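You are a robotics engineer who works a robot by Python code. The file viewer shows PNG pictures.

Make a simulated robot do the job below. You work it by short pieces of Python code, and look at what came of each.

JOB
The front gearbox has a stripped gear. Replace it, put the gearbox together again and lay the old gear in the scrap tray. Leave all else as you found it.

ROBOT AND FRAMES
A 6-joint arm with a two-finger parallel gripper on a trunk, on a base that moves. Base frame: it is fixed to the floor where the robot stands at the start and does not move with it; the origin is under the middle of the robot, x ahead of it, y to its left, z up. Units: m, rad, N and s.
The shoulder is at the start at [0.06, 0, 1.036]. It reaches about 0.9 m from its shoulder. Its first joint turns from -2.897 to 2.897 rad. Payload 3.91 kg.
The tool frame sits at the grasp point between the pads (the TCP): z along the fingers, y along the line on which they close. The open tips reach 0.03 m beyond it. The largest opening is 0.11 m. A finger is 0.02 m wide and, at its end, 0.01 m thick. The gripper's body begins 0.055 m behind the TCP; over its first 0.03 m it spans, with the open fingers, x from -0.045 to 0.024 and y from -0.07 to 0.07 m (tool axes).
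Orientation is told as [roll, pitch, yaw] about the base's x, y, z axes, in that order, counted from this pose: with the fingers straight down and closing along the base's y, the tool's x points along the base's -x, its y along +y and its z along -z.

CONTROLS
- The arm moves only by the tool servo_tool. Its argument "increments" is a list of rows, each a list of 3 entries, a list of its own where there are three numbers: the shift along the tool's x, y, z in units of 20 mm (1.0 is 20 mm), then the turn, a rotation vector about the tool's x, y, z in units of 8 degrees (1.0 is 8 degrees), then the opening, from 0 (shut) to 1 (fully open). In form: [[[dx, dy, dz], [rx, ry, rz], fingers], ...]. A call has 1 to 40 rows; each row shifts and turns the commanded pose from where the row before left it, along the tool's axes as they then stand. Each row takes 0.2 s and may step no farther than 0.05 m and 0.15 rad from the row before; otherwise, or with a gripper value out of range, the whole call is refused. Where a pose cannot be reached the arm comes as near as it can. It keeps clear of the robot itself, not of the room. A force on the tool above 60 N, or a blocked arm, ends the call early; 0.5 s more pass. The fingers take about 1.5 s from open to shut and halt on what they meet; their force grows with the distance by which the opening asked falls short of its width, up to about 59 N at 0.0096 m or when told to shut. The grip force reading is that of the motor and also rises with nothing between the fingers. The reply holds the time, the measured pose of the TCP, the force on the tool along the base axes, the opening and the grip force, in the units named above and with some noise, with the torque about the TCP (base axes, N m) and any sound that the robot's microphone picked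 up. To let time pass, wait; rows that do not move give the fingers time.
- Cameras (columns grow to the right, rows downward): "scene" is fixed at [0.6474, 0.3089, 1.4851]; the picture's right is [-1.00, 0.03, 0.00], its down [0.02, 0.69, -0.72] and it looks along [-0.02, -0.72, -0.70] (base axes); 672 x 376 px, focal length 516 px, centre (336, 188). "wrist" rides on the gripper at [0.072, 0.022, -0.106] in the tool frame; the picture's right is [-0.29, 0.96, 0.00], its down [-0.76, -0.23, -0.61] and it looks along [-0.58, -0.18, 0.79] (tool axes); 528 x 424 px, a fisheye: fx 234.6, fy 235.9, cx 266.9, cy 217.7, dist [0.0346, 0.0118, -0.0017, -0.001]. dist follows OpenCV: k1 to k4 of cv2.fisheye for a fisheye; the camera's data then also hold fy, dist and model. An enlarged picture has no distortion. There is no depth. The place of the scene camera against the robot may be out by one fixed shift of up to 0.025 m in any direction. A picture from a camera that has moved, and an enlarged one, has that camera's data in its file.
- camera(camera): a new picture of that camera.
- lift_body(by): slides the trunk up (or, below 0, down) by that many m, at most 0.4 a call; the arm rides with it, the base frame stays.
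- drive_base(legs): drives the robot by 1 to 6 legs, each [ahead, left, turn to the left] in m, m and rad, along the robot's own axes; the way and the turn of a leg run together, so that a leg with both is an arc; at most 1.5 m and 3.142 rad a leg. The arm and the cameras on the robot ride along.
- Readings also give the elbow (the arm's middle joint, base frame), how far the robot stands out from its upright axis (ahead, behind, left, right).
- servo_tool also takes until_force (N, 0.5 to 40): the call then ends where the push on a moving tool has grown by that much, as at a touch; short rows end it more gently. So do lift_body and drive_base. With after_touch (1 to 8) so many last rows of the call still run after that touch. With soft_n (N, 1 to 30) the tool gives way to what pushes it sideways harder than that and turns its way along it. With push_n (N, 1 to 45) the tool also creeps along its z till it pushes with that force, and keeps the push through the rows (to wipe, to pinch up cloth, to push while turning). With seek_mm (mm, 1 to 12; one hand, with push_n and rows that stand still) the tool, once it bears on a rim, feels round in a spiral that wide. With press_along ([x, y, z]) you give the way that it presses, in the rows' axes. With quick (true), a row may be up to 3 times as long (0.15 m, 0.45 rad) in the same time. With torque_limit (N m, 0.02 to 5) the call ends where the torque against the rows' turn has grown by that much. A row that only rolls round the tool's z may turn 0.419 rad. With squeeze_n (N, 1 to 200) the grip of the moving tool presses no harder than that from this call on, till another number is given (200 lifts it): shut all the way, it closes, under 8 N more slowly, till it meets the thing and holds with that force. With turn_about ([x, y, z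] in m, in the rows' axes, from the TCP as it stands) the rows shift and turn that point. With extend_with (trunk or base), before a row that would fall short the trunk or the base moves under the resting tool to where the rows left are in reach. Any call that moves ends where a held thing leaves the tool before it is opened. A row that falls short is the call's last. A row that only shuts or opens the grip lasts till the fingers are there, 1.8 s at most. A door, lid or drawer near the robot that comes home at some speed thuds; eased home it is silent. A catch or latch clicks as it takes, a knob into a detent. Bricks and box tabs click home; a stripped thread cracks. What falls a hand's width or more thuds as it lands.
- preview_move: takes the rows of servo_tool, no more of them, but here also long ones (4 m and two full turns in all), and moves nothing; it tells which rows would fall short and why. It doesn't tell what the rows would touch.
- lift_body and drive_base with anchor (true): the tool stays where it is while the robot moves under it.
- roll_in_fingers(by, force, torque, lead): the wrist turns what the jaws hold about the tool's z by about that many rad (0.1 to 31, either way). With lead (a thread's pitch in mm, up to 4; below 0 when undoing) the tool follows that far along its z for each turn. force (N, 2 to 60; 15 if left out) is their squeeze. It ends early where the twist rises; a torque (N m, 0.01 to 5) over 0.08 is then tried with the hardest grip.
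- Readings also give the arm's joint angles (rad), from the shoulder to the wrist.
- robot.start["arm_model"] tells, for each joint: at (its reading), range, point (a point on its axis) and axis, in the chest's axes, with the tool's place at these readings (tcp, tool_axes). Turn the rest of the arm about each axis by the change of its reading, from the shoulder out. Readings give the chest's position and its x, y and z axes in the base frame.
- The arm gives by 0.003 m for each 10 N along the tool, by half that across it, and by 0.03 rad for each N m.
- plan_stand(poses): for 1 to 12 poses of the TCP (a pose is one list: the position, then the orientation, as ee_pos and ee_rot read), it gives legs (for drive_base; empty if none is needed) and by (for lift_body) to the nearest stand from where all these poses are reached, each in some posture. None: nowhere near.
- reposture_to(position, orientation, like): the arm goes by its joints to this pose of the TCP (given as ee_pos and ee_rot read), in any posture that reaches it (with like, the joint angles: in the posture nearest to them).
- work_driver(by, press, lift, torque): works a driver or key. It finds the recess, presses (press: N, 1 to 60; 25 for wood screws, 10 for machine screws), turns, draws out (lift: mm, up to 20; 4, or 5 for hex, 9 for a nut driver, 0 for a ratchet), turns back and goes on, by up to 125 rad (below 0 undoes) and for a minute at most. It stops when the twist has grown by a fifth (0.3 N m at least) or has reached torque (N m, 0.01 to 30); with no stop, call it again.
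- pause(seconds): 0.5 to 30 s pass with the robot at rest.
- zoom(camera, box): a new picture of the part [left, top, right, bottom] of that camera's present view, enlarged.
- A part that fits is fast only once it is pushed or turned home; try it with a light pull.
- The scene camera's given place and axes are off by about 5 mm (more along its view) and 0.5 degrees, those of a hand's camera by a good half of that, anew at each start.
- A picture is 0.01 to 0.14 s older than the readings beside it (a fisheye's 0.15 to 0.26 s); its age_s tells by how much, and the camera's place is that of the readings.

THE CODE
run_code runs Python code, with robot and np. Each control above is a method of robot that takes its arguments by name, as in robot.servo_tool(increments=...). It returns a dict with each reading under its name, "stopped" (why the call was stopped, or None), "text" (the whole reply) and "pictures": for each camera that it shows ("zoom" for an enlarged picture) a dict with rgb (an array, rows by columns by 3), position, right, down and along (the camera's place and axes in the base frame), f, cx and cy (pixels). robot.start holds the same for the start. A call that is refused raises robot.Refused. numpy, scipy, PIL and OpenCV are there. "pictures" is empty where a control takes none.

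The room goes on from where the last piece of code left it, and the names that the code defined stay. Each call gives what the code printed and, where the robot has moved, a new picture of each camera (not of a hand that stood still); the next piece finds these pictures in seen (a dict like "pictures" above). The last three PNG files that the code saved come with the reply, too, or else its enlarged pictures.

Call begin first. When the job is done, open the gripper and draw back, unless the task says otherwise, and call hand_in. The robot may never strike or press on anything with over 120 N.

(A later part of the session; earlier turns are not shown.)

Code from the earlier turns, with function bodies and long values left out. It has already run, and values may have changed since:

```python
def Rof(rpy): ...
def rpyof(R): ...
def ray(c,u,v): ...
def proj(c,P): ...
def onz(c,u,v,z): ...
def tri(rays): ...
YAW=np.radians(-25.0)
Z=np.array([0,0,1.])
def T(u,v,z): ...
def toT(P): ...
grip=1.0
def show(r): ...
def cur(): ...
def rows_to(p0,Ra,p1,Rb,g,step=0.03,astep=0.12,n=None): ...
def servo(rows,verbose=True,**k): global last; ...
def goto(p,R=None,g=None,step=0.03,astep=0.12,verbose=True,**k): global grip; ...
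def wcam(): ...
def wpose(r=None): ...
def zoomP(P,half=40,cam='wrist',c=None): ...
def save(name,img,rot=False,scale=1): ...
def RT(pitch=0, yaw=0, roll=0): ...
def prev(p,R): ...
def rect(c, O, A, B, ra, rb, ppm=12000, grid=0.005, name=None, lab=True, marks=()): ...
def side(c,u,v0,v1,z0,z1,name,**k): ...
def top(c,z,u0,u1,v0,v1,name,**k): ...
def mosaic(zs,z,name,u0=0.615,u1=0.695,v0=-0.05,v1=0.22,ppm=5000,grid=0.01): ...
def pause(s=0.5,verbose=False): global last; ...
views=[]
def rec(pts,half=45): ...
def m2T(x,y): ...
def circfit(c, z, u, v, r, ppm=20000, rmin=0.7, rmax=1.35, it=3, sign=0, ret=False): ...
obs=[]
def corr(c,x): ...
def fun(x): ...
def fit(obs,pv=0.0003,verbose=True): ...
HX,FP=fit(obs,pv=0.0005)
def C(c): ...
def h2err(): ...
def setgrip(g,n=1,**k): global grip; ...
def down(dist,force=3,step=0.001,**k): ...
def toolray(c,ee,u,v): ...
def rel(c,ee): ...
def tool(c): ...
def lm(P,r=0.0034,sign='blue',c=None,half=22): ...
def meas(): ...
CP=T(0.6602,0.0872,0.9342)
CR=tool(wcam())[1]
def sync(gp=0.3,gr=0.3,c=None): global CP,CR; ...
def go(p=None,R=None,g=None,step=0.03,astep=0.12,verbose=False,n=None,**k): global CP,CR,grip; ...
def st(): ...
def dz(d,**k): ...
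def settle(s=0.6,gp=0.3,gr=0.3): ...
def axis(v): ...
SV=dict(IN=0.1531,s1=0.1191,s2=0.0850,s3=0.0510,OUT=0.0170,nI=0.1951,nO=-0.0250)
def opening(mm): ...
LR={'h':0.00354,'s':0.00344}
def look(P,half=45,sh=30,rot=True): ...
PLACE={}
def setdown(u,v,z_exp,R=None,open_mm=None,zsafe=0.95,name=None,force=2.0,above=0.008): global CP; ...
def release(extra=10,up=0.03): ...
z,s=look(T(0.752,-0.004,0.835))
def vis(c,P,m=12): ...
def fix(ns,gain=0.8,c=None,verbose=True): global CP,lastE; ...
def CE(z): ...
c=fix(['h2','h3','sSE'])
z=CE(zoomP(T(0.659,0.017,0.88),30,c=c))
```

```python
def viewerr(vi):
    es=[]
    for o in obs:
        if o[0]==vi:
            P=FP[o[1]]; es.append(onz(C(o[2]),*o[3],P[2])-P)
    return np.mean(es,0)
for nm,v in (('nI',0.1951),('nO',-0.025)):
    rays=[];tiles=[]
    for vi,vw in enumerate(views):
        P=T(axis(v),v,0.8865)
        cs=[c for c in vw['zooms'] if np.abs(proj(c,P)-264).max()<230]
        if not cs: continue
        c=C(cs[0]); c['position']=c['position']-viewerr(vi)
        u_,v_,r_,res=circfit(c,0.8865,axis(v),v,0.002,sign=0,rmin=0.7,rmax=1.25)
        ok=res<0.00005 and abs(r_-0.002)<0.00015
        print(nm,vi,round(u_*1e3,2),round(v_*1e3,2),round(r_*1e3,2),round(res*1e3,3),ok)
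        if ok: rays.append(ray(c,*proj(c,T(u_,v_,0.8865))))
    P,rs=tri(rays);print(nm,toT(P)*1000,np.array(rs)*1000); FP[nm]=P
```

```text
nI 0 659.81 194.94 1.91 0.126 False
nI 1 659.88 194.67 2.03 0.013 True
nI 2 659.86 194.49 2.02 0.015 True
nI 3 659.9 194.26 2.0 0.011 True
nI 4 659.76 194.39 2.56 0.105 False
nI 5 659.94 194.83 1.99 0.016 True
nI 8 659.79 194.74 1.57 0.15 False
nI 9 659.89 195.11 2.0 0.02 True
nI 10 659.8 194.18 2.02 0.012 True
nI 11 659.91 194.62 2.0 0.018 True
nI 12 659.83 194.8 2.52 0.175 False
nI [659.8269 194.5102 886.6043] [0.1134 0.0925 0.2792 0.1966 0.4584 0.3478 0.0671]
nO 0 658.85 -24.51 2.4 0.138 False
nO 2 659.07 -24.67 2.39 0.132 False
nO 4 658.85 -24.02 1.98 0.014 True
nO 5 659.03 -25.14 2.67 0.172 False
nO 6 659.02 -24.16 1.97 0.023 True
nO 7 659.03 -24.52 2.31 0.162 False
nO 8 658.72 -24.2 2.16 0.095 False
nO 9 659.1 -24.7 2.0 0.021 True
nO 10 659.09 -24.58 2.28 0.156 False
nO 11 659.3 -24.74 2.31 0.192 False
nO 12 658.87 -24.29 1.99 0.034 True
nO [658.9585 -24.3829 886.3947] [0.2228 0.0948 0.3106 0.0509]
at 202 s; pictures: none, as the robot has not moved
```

```python
SV['nI']=0.1945;SV['nO']=-0.0244
pn=T(0.65895,SV['nO'],0.9068)
go(pn,RT(0,-75),g=opening(30),step=0.008,until_force=5);pause(0.5);st()
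c=fix(['h2','h3','sSE']);go(pn);pause(0.5)
setgrip(0.0,squeeze_n=15,verbose=False);pause(0.8);st()
zn0,s=look(T(0.659,-0.0244,0.88),35);save('a2.png',zn0['rgb'],rot=True)
last=robot.roll_in_fingers(by=-3.14,force=20,lead=-1.0);print(last['text'])
pause(0.6)
zn1,s=look(T(0.659,-0.0244,0.88),35)
```

```text
t 203.8 cmd [659.  -24.4 906.8] ee [658.1 -26.4 908.8] F [-0.2 -0.1  0.1] M [-0.02 -0.01 -0.04] op 0.0306 gf 0.1 []
 h3[ 0.67 -0.63] sSE[ 0.72 -0.48] fix [-0.66 -0.22  0.42]
t 206.7 cmd [659.  -24.4 906.8] ee [658.2 -25.8 907.3] F [2.4 0.8 0.6] M [ 0.02 -0.01  0.05] op 0.0203 gf 12.0 []
time: 222.9
ee_pos: [0.5859, -0.3009, 0.9065]
ee_rot: [-0.002, 0.001, 1.381]
wrist_force: [0.4, 0.2, -0.4]
mean force: [0.25, 0.14, 0.04]
moment: [-0.01, 0.02, 0.03]
opening: 0.0323
finger_force: 0.1
joint angles: [0.26, 0.408, 0.0, 1.531, -0.002, 1.201, -2.073]
elbow: [0.3543, -0.1052, 1.2636]
trunk travel left (down, up): [-0.355, 0.235]
robot x, y, heading: [0.2067, -0.0074, -0.427]
stands out: [0.526, 0.296, 0.296, 0.296]
chest position: [0.2083, -0.0074, 0.9153]
chest axes: [[0.9082, -0.4185, -0.0006], [0.4185, 0.9082, -0.0002], [0.0006, -0.0001, 1.0]]
fingers rolled: -3.142
strokes: 3
at 224 s; pictures: scene, wrist, a2.png, a0.png, a1.png
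```

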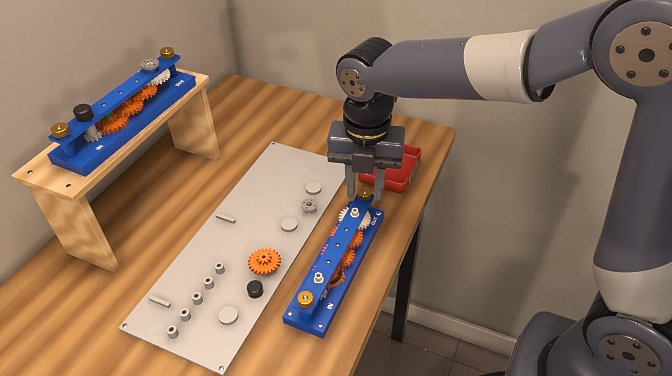

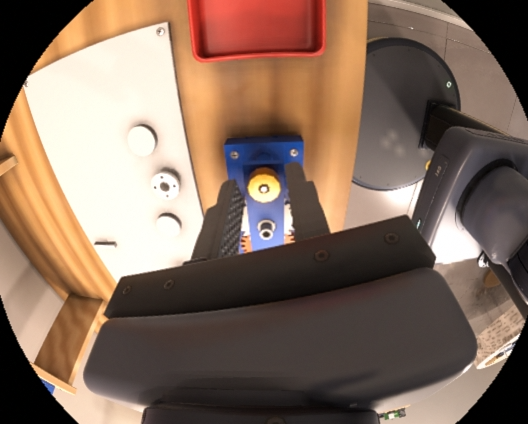

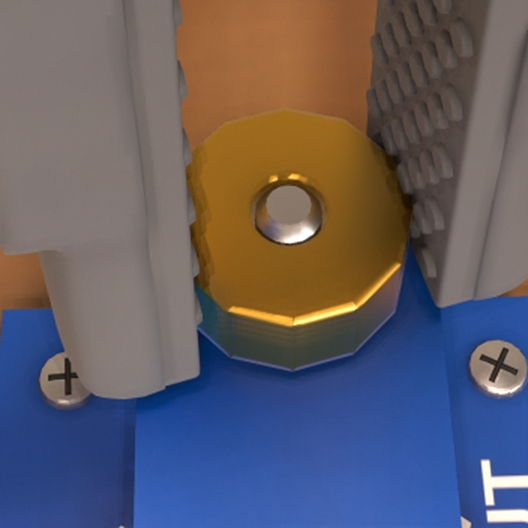

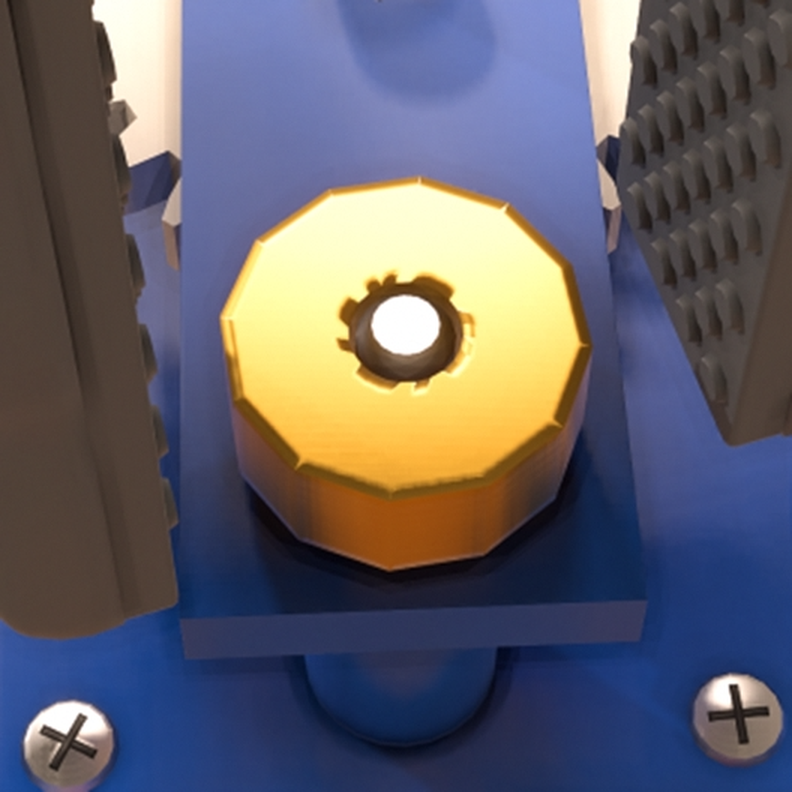

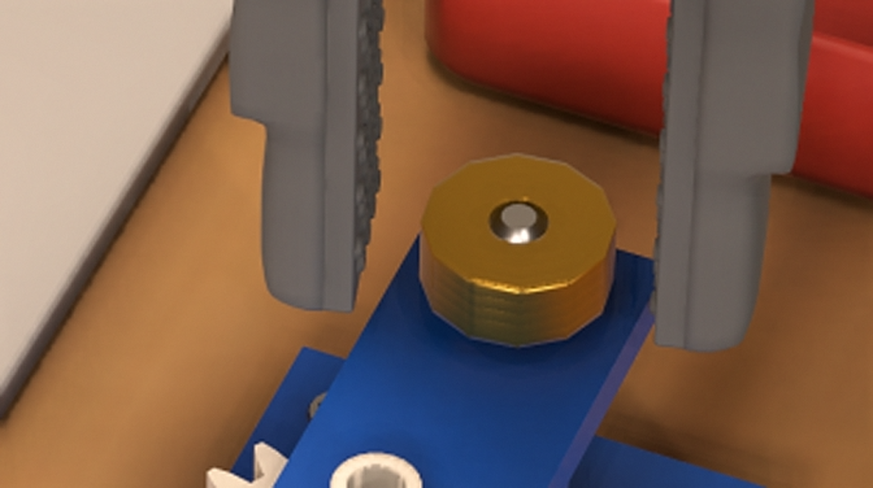

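```python
def nutz(z,name,nm='nO',z0=0.885):
    c=C(z);p=toT(FP[nm])
    u,v,r,res=circfit(c,0.8865,p[0],p[1],0.002,sign=0,rmin=0.7,rmax=1.25)
    c['position']=c['position']-T(u-p[0],v-p[1],0)
    top(c,z0,p[0]-.014,p[0]+.014,p[1]-.014,p[1]+.014,name,ppm=25000,grid=0.002,marks=[(p[1],p[0],0.0108),(p[1],p[0],0.0033)])
    print(u-p[0],v-p[1],r,res,toT(c['position']))
nutz(zn0,'a0.png');nutz(zn1,'a1.png')
```

```text
-0.0006220453003665805 -0.00026732594305218377 0.001950919110840791 1.2587259443543406e-05 [0.663  0.0504 1.0148]
3.973420639091785e-05 -0.0001428445918615906 0.0026982431507989175 0.00017328613921093166 [ 0.6529 -0.1002  1.0168]
at 224 s; pictures: a0.png, a1.png
```

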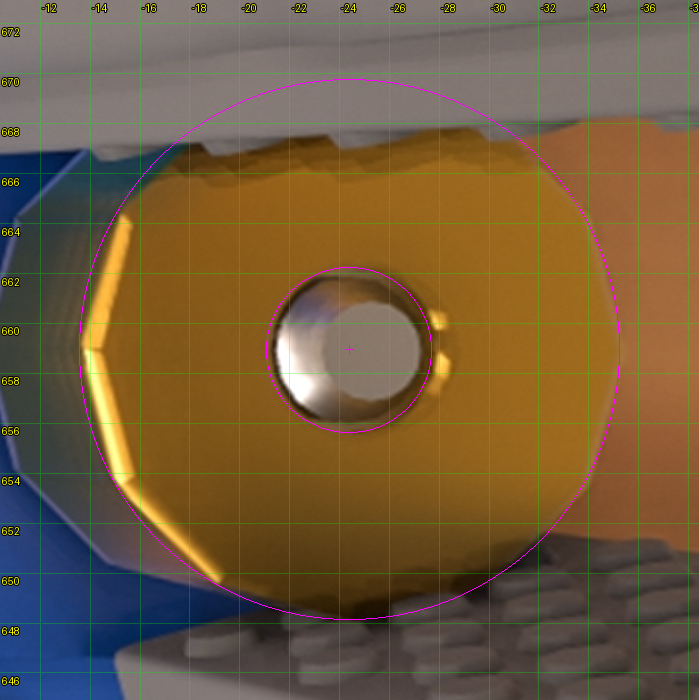

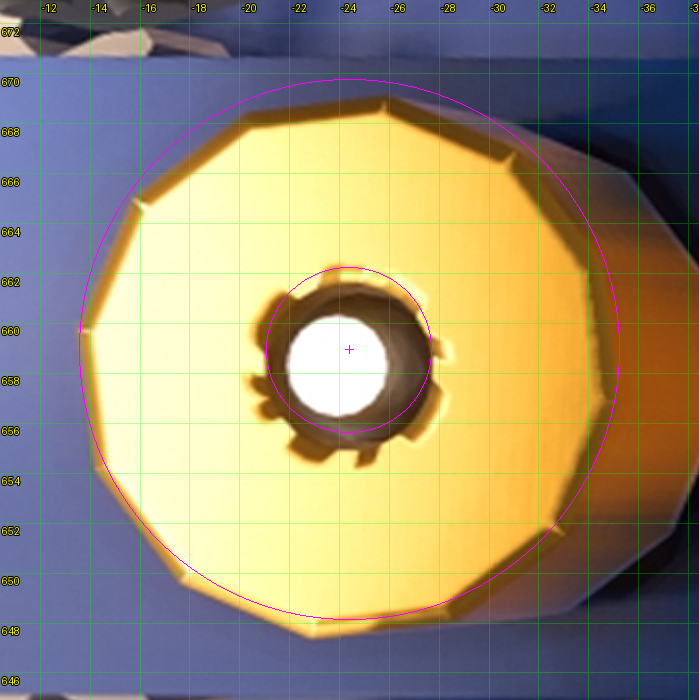

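```python
def resync():
    global CP,CR,grip
    pause(0.5);c=wcam();CP,CR=tool(c);return c
def brief(r):
    return [l for l in r['text'].split('\n') if not l.startswith(('ee_pos','wrist_force','moment','joint','elbow','trunk travel','robot x','stands out','chest'))]
last=robot.roll_in_fingers(by=-12.57,force=20,lead=-1.75);print(brief(last))
c=resync();fix(['sSE','sNE','h3'],c=c);st()
zn2,s=look(T(0.659,-0.0244,0.88),35)
top(CE(zn2),0.889,0.645,0.673,-0.0384,-0.0104,'a2.png',ppm=25000,grid=0.002,marks=[(-0.0244,0.65895,0.0108)]);print(toT(zn2['position']))
```

```text
['time: 278.1', 'ee_rot: [-0.008, 0.003, 1.394]', 'mean force: [-0.1, 0.05, 0.29]', 'opening: 0.0317', 'finger_force: 0.1', 'fingers rolled: -12.566', 'strokes: 5']
 sSE[ 0.51 -1.61] sNE[ 0.32 -1.86] h3[ 0.31 -0.33]X fix [-0.42  1.74  0.  ]
t 278.6 cmd [659.  -24.3 910.1] ee [658.1 -26.3 910.3] F [ 0.  -0.2  0.3] M [ 0.01 -0.02  0.04] op 0.0317 gf 0.0 []
[ 0.6554 -0.101   1.0169]
at 279 s; pictures: scene, wrist, a0.png, a1.png, a2.png
```

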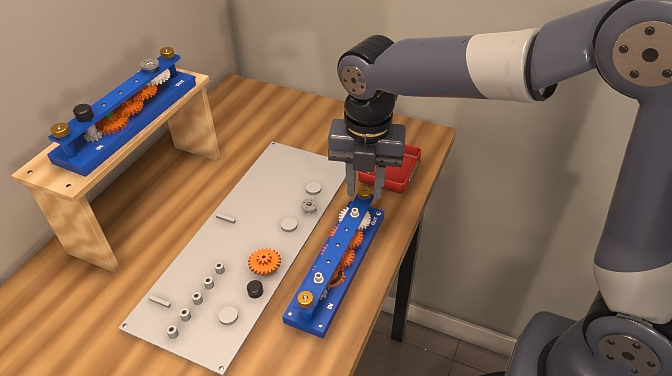

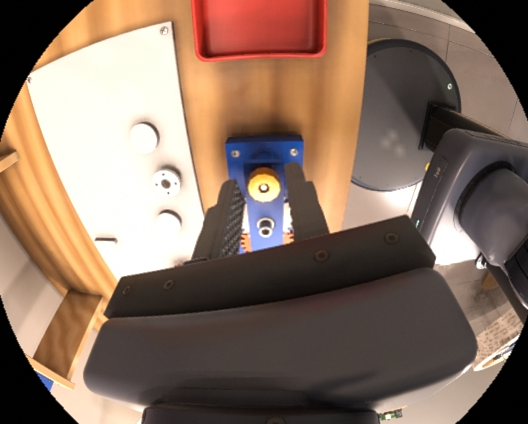

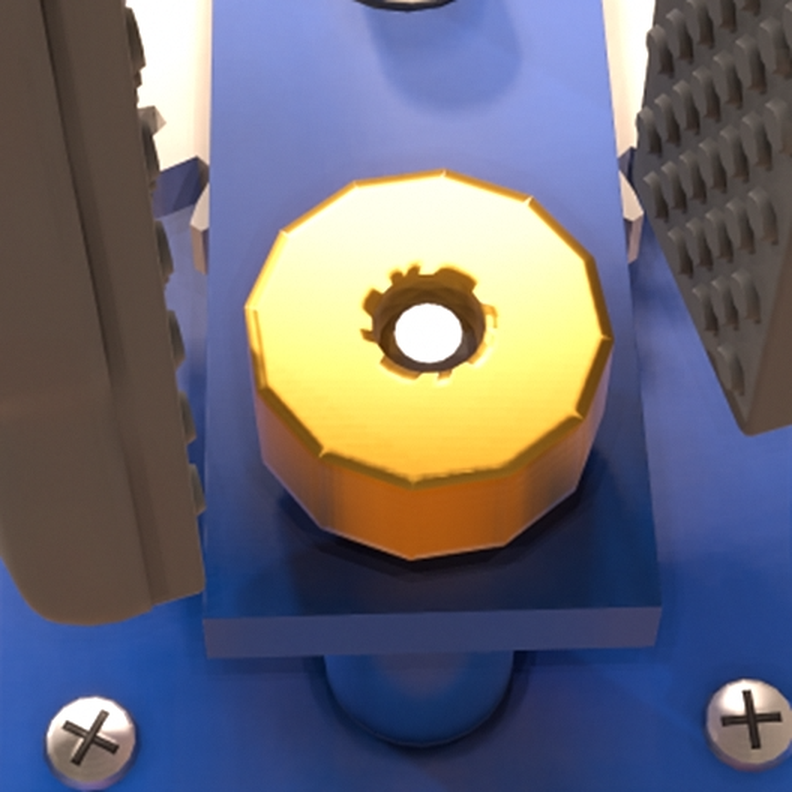

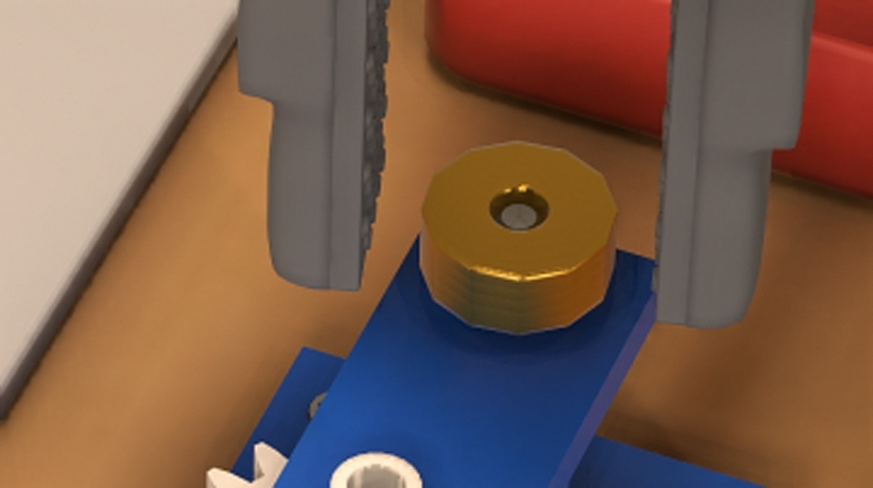

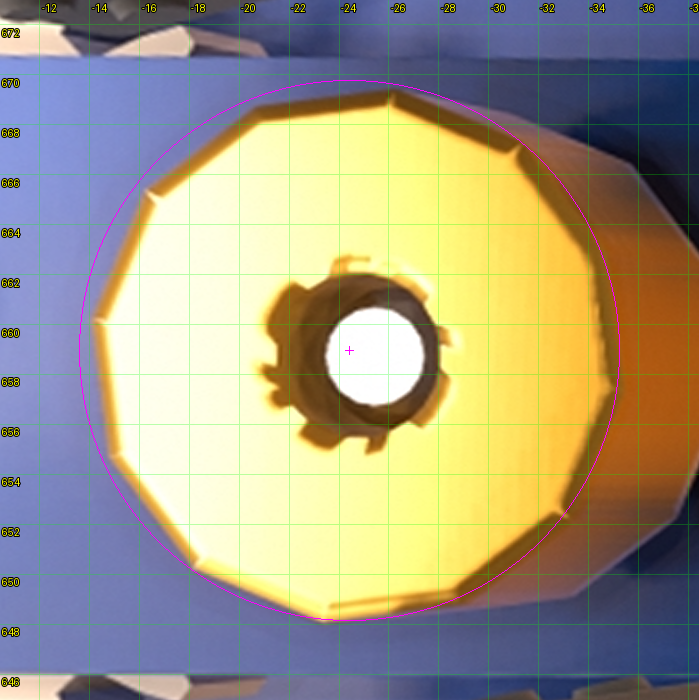

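```python
grip=opening(31.7)
go(T(0.65895,-0.0244,0.9093),RT(0,105));pause(0.5)
last=robot.roll_in_fingers(by=-31,force=20,lead=-1.0);print(brief(last))
c=resync();fix(['sSE','sNE','h3'],c=c);st()
zn2,s=look(T(0.659,-0.0244,0.885),35)
```

```text
['time: 320.0', 'ee_rot: [0.003, 0.008, 1.93]', 'opening: 0.0198', 'finger_force: 16.5', 'fingers rolled: -9.948', 'strokes: 4', 'stopped: it has come off its thread and is still held']
 sSE[-0.68 -0.51] sNE[-0.94 -0.46] h3[0.49 0.1 ]X fix [0.81 0.49 0.  ]
t 320.5 cmd [659.3 -24.  915.9] ee [659.3 -25.7 915.8] F [-0.8 -0.5  0. ] M [0.   0.01 0.  ] op 0.0198 gf 17.2 []
at 320 s; pictures: scene, wrist, a0.png, a1.png
```

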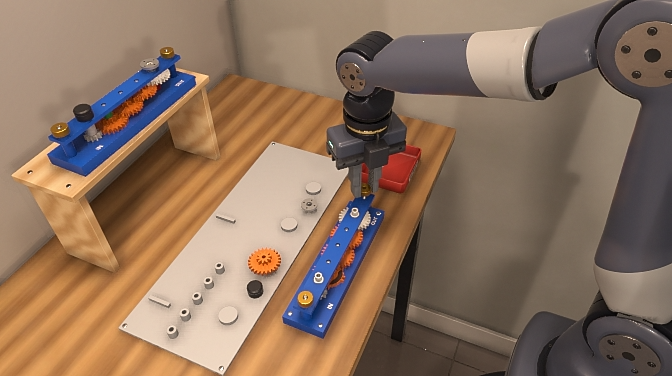

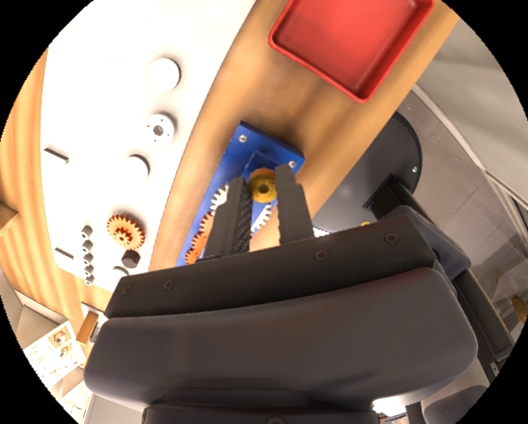

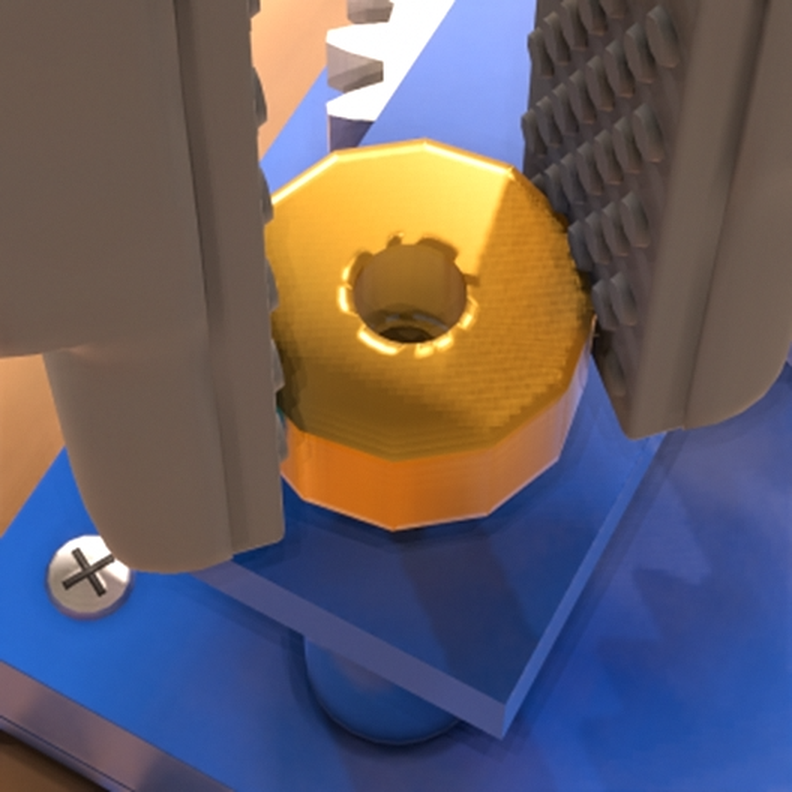

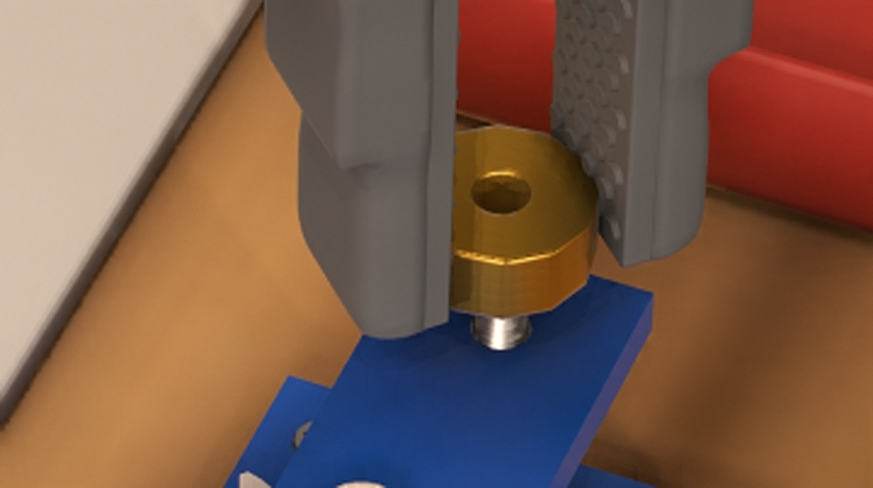

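```python
grip=0.0
dz(0.012,step=0.002,until_force=5,squeeze_n=20);pause(0.5);st()
dz(0.025,step=0.01)
go(None,RT(0,20));go(None,RT(0,-90))
setdown(0.752,-0.100,0.860,RT(0,-90),name='nO')
z,s=look(T(0.752,-0.1,0.835))
```

```text
t 322.8 cmd [659.3 -24.  927.9] ee [657.2 -26.4 928.1] F [ 0.2 -0.  -0. ] M [-0.02  0.02  0.  ] op 0.0198 gf 17.2 []
t 336.5 cmd [ 752. -100.  868.] ee [750.6 -98.8 868.8] F [ 0.3  0.1 -0.4] M [-0.    0.01  0.01] op 0.0198 gf 16.9 []
t 339.8 cmd [ 752.  -100.   860.5] ee [ 749.9 -101.8  860.5] F [-0.1 -0.7 -0.9] M [-0.03  0.01 -0.02] op 0.0198 gf 17.1 ["stopped in row 14: the force on the tool changed by as much as was asked; the commanded pose now lies on the row's line, as far along as the tool got"]
t 340.3 cmd [ 752.  -100.   860.5] ee [ 749.9 -101.8  860.5] F [-0.2  0.1  0.1] M [-0.   -0.01  0.01] op 0.0198 gf 17.4 []
at 340 s; pictures: scene, wrist, a0.png, a1.png
```

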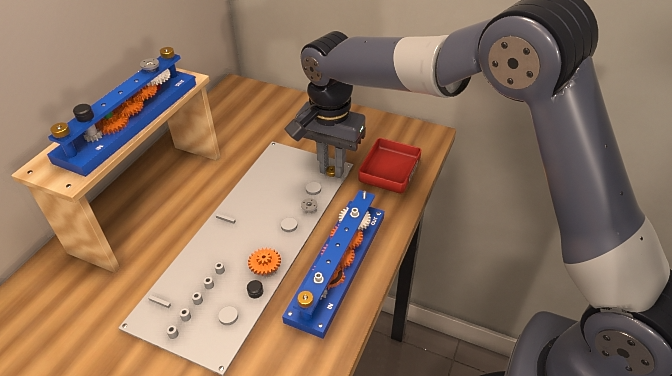

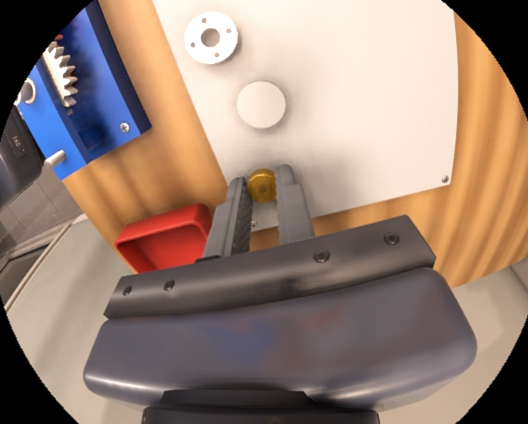

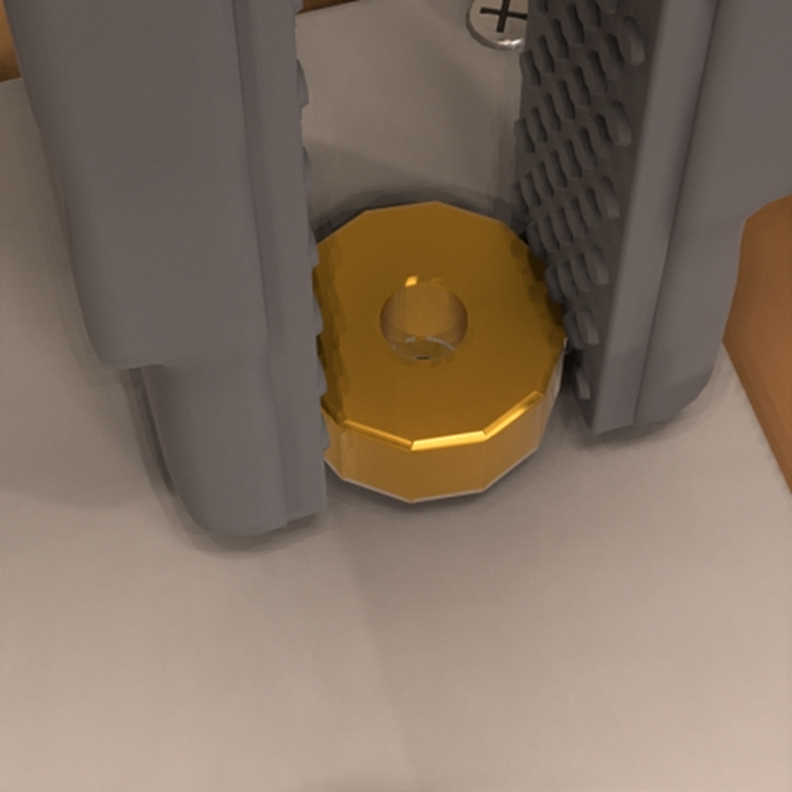

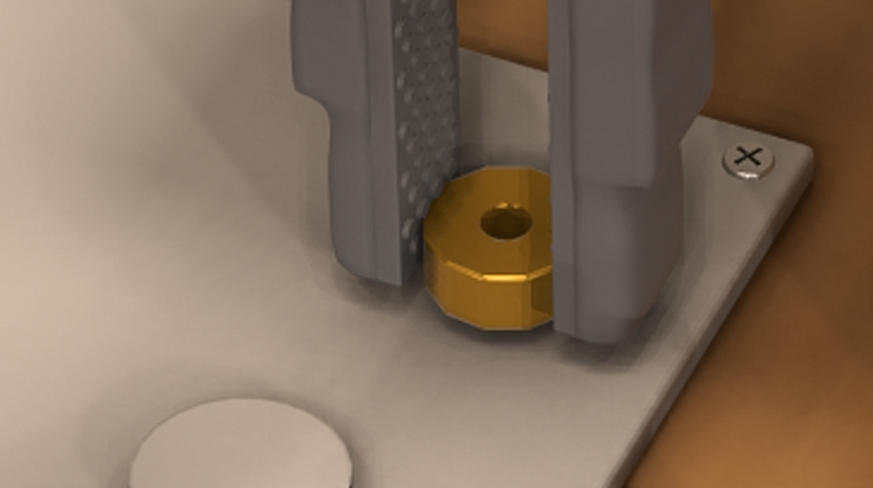

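```python
def bear(f=1.2,n=6,step=0.0005):
    for i in range(n):
        if last.get('mean force',last['wrist_force'])[2]>f: return True
        dz(-step);pause(0.5)
    return last['mean force'][2]>f
print(bear());st();PLACE['nO']['p']=CP.copy()
release(10,0.03)
go(np.r_[CP[:2],0.95],step=0.02)
pn=T(0.6598,SV['nI'],0.9068)
go(pn+Z*0.043,RT(0,-75),g=opening(30))
go(pn+Z*0.018)
c=settle(0.6,0.2,0.4);fix(['h1','sSW','sNW'],c=c)
go(pn,RT(0,-75),step=0.008,until_force=5);pause(0.5);st()
c=fix(['h1','sSW','sNW']);go(pn);pause(0.5)
setgrip(0.0,squeeze_n=15,verbose=False);pause(0.8);st()
zn0,s=look(T(0.659,SV['nI'],0.88),35)
```

```text
True
t 341.1 cmd [ 752. -100.  860.] ee [ 751.9 -100.5  859.8] F [-0.  -0.1  1.3] M [ 0.   -0.01  0.01] op 0.0198 gf 16.9 []
t 342.2 cmd [ 752. -100.  860.] ee [ 751.5 -100.   859.5] F [-0.2  0.   0.1] M [ 0.   -0.01  0.01] op 0.0297 gf 0.0 []
 h1[0.1  0.32] sSW[0.14 0.93] sNW[0.15 0.17] fix [-0.2  -0.33  0.56]
t 351.2 cmd [659.8 194.5 906.8] ee [659.1 192.3 906.6] F [ 0.3 -0.2 -0.1] M [-0.03 -0.01  0.01] op 0.0297 gf 0.1 []
 h1[-0.34  0.08]X sSW[0.98 1.18] sNW[1.06 0.4 ] fix [-0.66 -1.08  0.41]
t 354.1 cmd [659.8 194.5 906.8] ee [661.  193.5 906.3] F [0.5 1.8 1.8] M [ 0.07 -0.01  0.03] op 0.0202 gf 13.6 []
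at 354 s; pictures: scene, wrist, a0.png, a1.png
```

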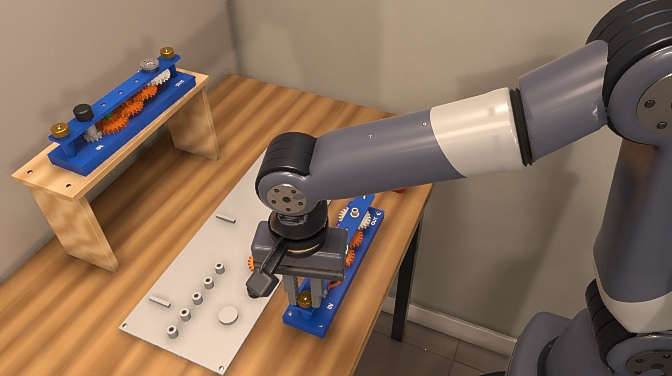

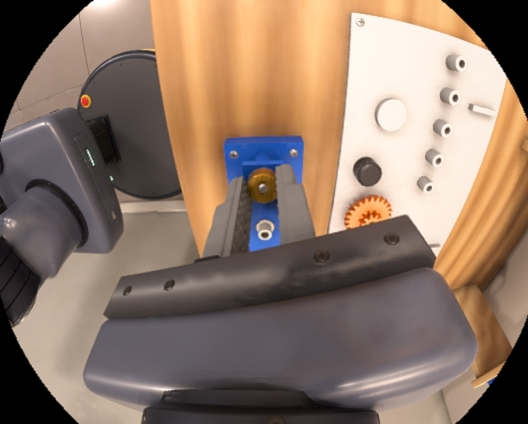

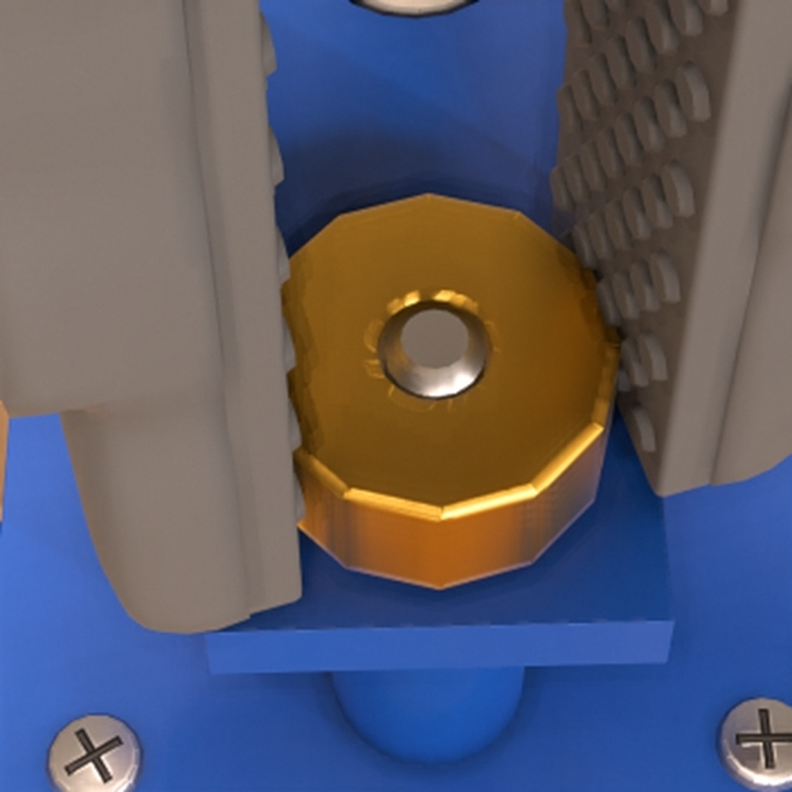

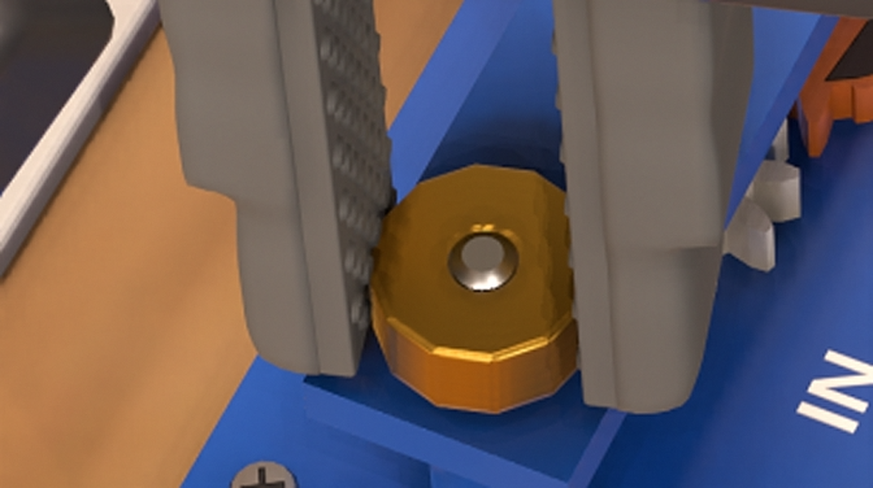

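```python
last=robot.roll_in_fingers(by=-31,force=20,lead=-1.0);print(brief(last))
c=resync();fix(['sSW','sNW'],c=c);st()
zn2,s=look(T(0.659,SV['nI'],0.885),35)
```

```text
['time: 420.7', 'ee_rot: [-0.006, -0.013, 2.461]', 'mean force: [0.06, -0.15, -0.4]', 'opening: 0.0329', 'finger_force: 0.1', 'fingers rolled: -16.773', 'strokes: 7']
 sSW[-0.19 -0.37]X sNW[0.77 1.12] fix [-0.77 -1.12  0.  ]
t 421.2 cmd [659.3 195.1 908.9] ee [659.  193.7 909.6] F [-0.4 -0.1  0.3] M [ 0.02  0.01 -0.01] op 0.0329 gf 0.0 []
at 421 s; pictures: scene, wrist, a0.png, a1.png
```

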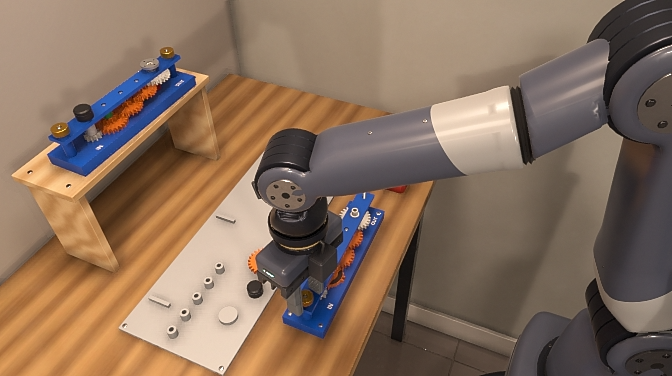

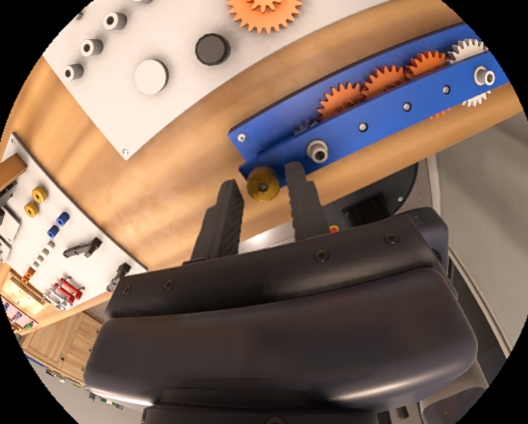

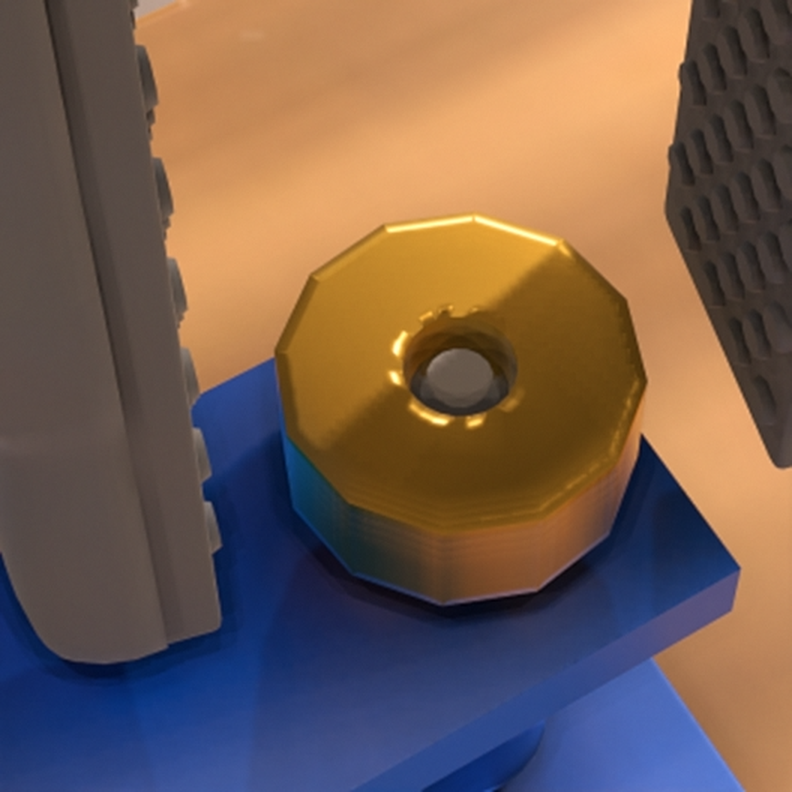

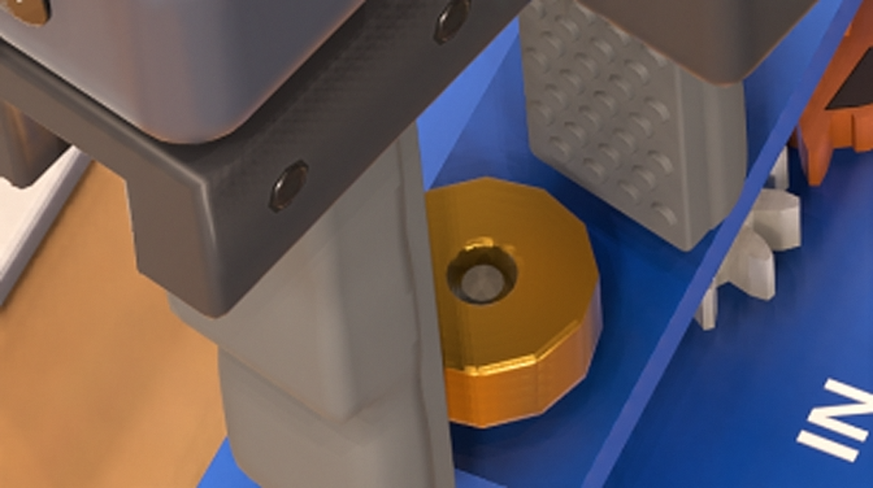

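```python
grip=opening(32.9)
yaw_now=np.degrees(rpyof(CR)[2]-YAW);print(yaw_now)
go(T(0.6598,SV['nI'],0.9093),RT(0,yaw_now));pause(0.5)
last=robot.roll_in_fingers(by=-20,force=20,lead=-1.0);print(brief(last))
c=resync();fix(['sSW','sNW','h1','h2'],c=c);st()
zn2,s=look(T(0.659,SV['nI'],0.885),35)
```

```text
165.97839889207134
['time: 462.1', 'ee_rot: [0.007, 0.003, 2.466]', 'opening: 0.0198', 'finger_force: 17.3', 'fingers rolled: -9.425', 'strokes: 4', 'stopped: it has come off its thread and is still held']
 sSW[-0.05 -1.09]X sNW[0.49 0.6 ] h1[0.88 0.7 ] h2[0.99 0.78] fix [-0.79 -0.69  0.  ]
t 462.6 cmd [660.1 194.5 915.1] ee [660.8 195.  915.8] F [-0.1  0.1 -0.4] M [ 0.01  0.   -0.04] op 0.0198 gf 16.4 []
at 463 s; pictures: scene, wrist, a0.png, a1.png
```

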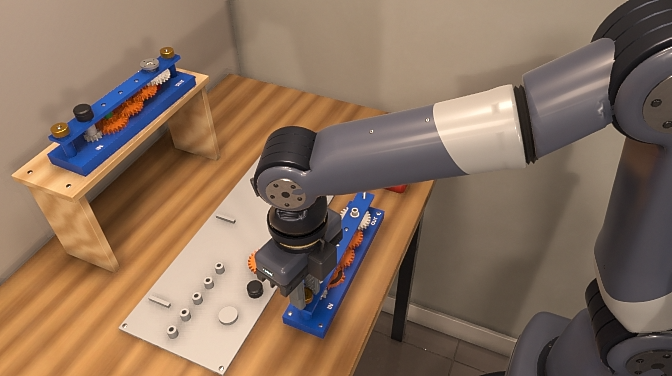

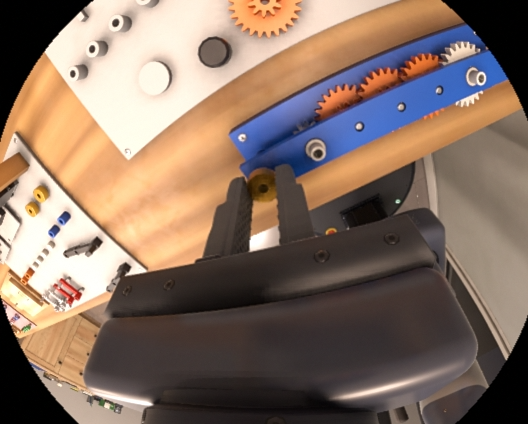

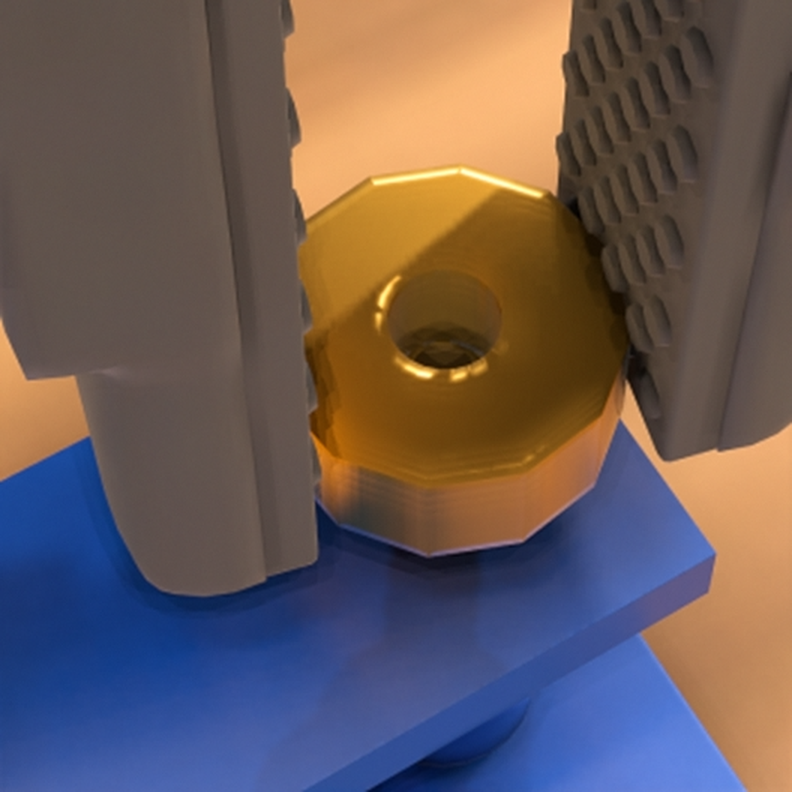

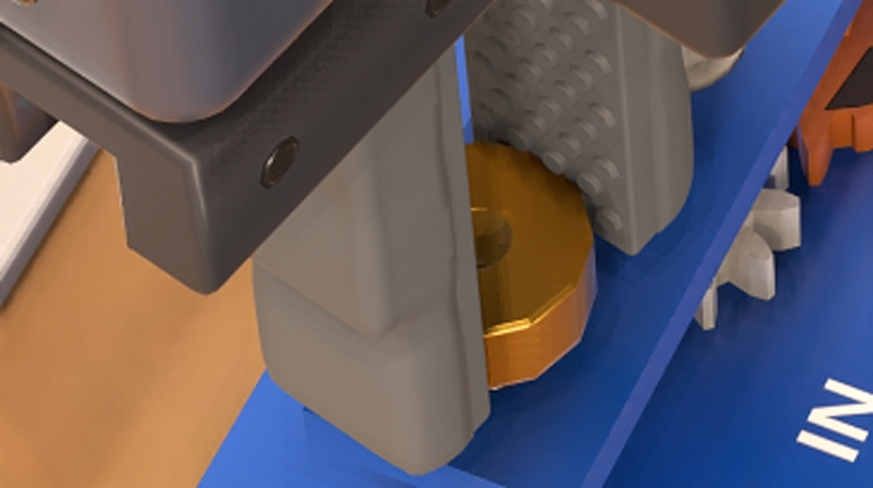

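```python
grip=0.0
dz(0.012,step=0.002,until_force=5,squeeze_n=20);pause(0.5);st()
dz(0.025,step=0.01)
go(None,RT(0,40));go(None,RT(0,-90))
setdown(0.758,0.283,0.860,RT(0,-90),name='nI',force=2.5,above=0.005)
print(bear());st();PLACE['nI']['p']=CP.copy()
release(10,0.03)
z,s=look(T(0.758,0.283,0.835))
```

```text
t 464.9 cmd [660.1 194.5 927.1] ee [659.6 195.2 927.8] F [ 0.2 -0.1 -0. ] M [-0.02 -0.01 -0.01] op 0.0198 gf 16.8 []
t 479.2 cmd [758. 283. 865.] ee [758.3 282.9 864.6] F [ 0.2  0.  -0.2] M [0.02 0.01 0.03] op 0.0198 gf 17.0 []
t 481.8 cmd [758.  283.  861.3] ee [757.2 283.4 861.3] F [-0.4  0.2 -0.1] M [0.01 0.   0.04] op 0.0198 gf 16.9 ["stopped in row 10: the force on the tool changed by as much as was asked; the commanded pose now lies on the row's line, as far along as the tool got"]
t 482.4 cmd [758.  283.  861.3] ee [757.2 283.1 861.3] F [-0.5  0.1 -0.4] M [-0.02  0.02  0.02] op 0.0198 gf 16.8 []
True
t 483.9 cmd [758.  283.  860.3] ee [757.8 283.3 860.7] F [ 0.2 -0.6  2.2] M [-0.03 -0.01  0.  ] op 0.0198 gf 17.0 []
t 485.0 cmd [758.  283.  860.3] ee [756.8 283.9 860.4] F [-0.1 -0.   0.2] M [ 0.01 -0.02 -0.01] op 0.0299 gf 0.1 []
at 487 s; pictures: scene, wrist, a0.png, a1.png
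```

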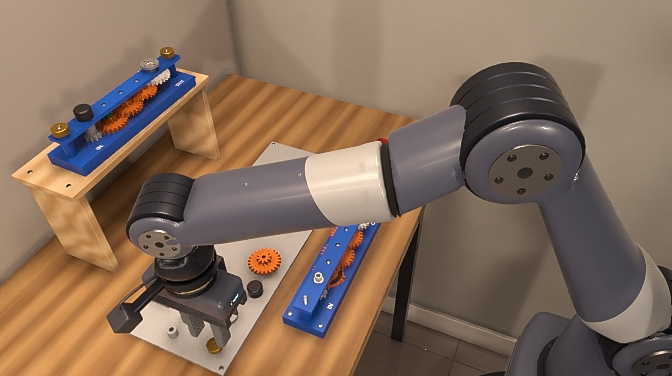

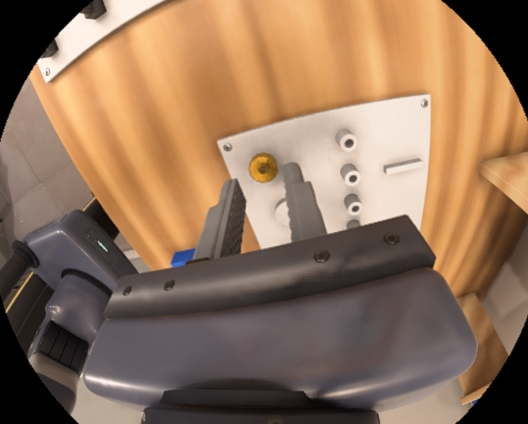

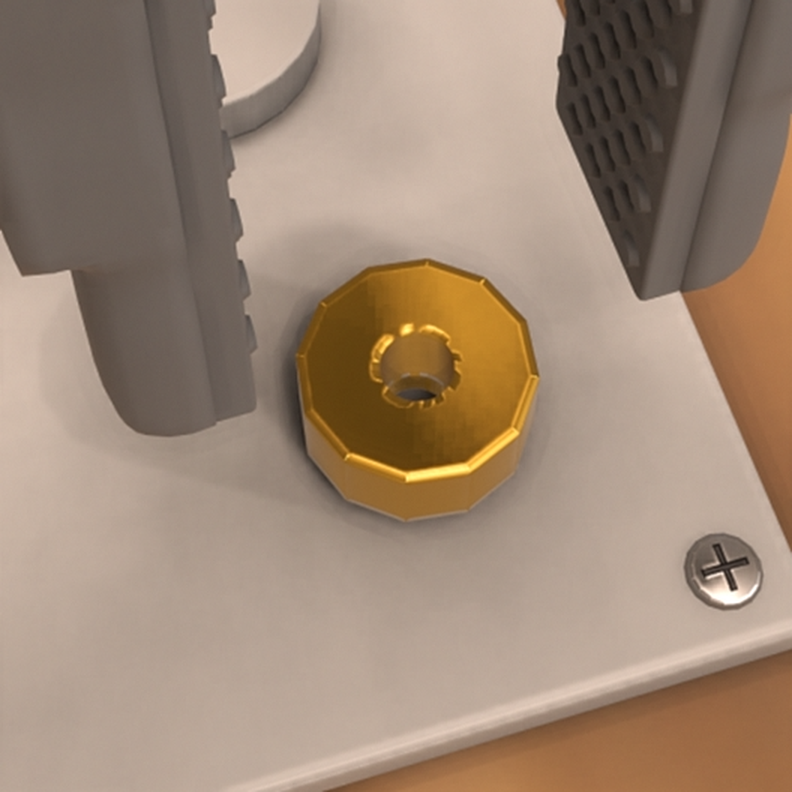

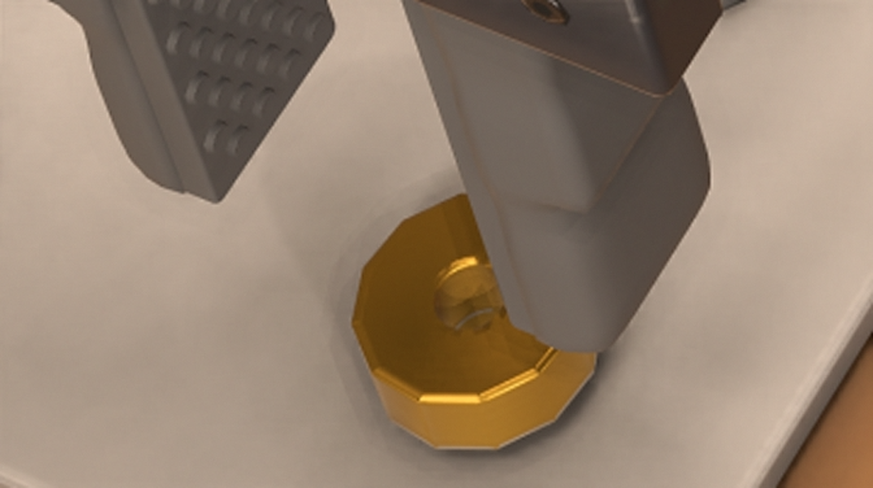

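```python
go(np.r_[CP[:2],0.95],step=0.02)
pp=T(axis(0.085),0.085,0.8955)
RP=RT(0,-90.2)
go(pp+Z*0.055,RP,g=opening(40))
go(pp+Z*0.02)
c=settle(0.6,0.2,0.5);fix(['h1','h2','h3'],c=c)
go(pp,RP,step=0.006,until_force=4);pause(0.5);st()
c=fix(['h1','h2','h3']);go(pp);pause(0.5)
setgrip(0.0,squeeze_n=25,verbose=False);pause(0.8);st()
c=wcam();PL0=dict(c=c,z=[zoomP(T(axis(v),v,0.874),40,c=c) for v in (0.19,0.15,0.10,0.04)]);print(sync(0,0,c))
z,s=look(T(0.659,0.085,0.875),50,50)
```

```text
h1[-0.15  0.2 ] h2[-0.02  0.46] h3[0.1  0.71] fix [-1.35 -0.31 -0.47]
t 493.2 cmd [659.4  85.  895.5] ee [660.9  84.7 896.2] F [-0.1 -0.5  0.1] M [-0.01 -0.02  0.01] op 0.0398 gf 0.1 []
 h1[-0.07 -0.05] h2[0.02 0.17] h3[0.12 0.37] fix [ 0.76 -0.52 -0.11]
t 496.1 cmd [659.4  85.  895.5] ee [660.   84.1 896.5] F [-1.5 -0.7  1.4] M [-0.01  0.04  0.01] op 0.0275 gf 20.9 []
(array([ 1.1921,  0.5348, -0.0635]), array([-0.0009,  0.0048,  0.0027]))
at 496 s; pictures: scene, wrist, a0.png, a1.png
```

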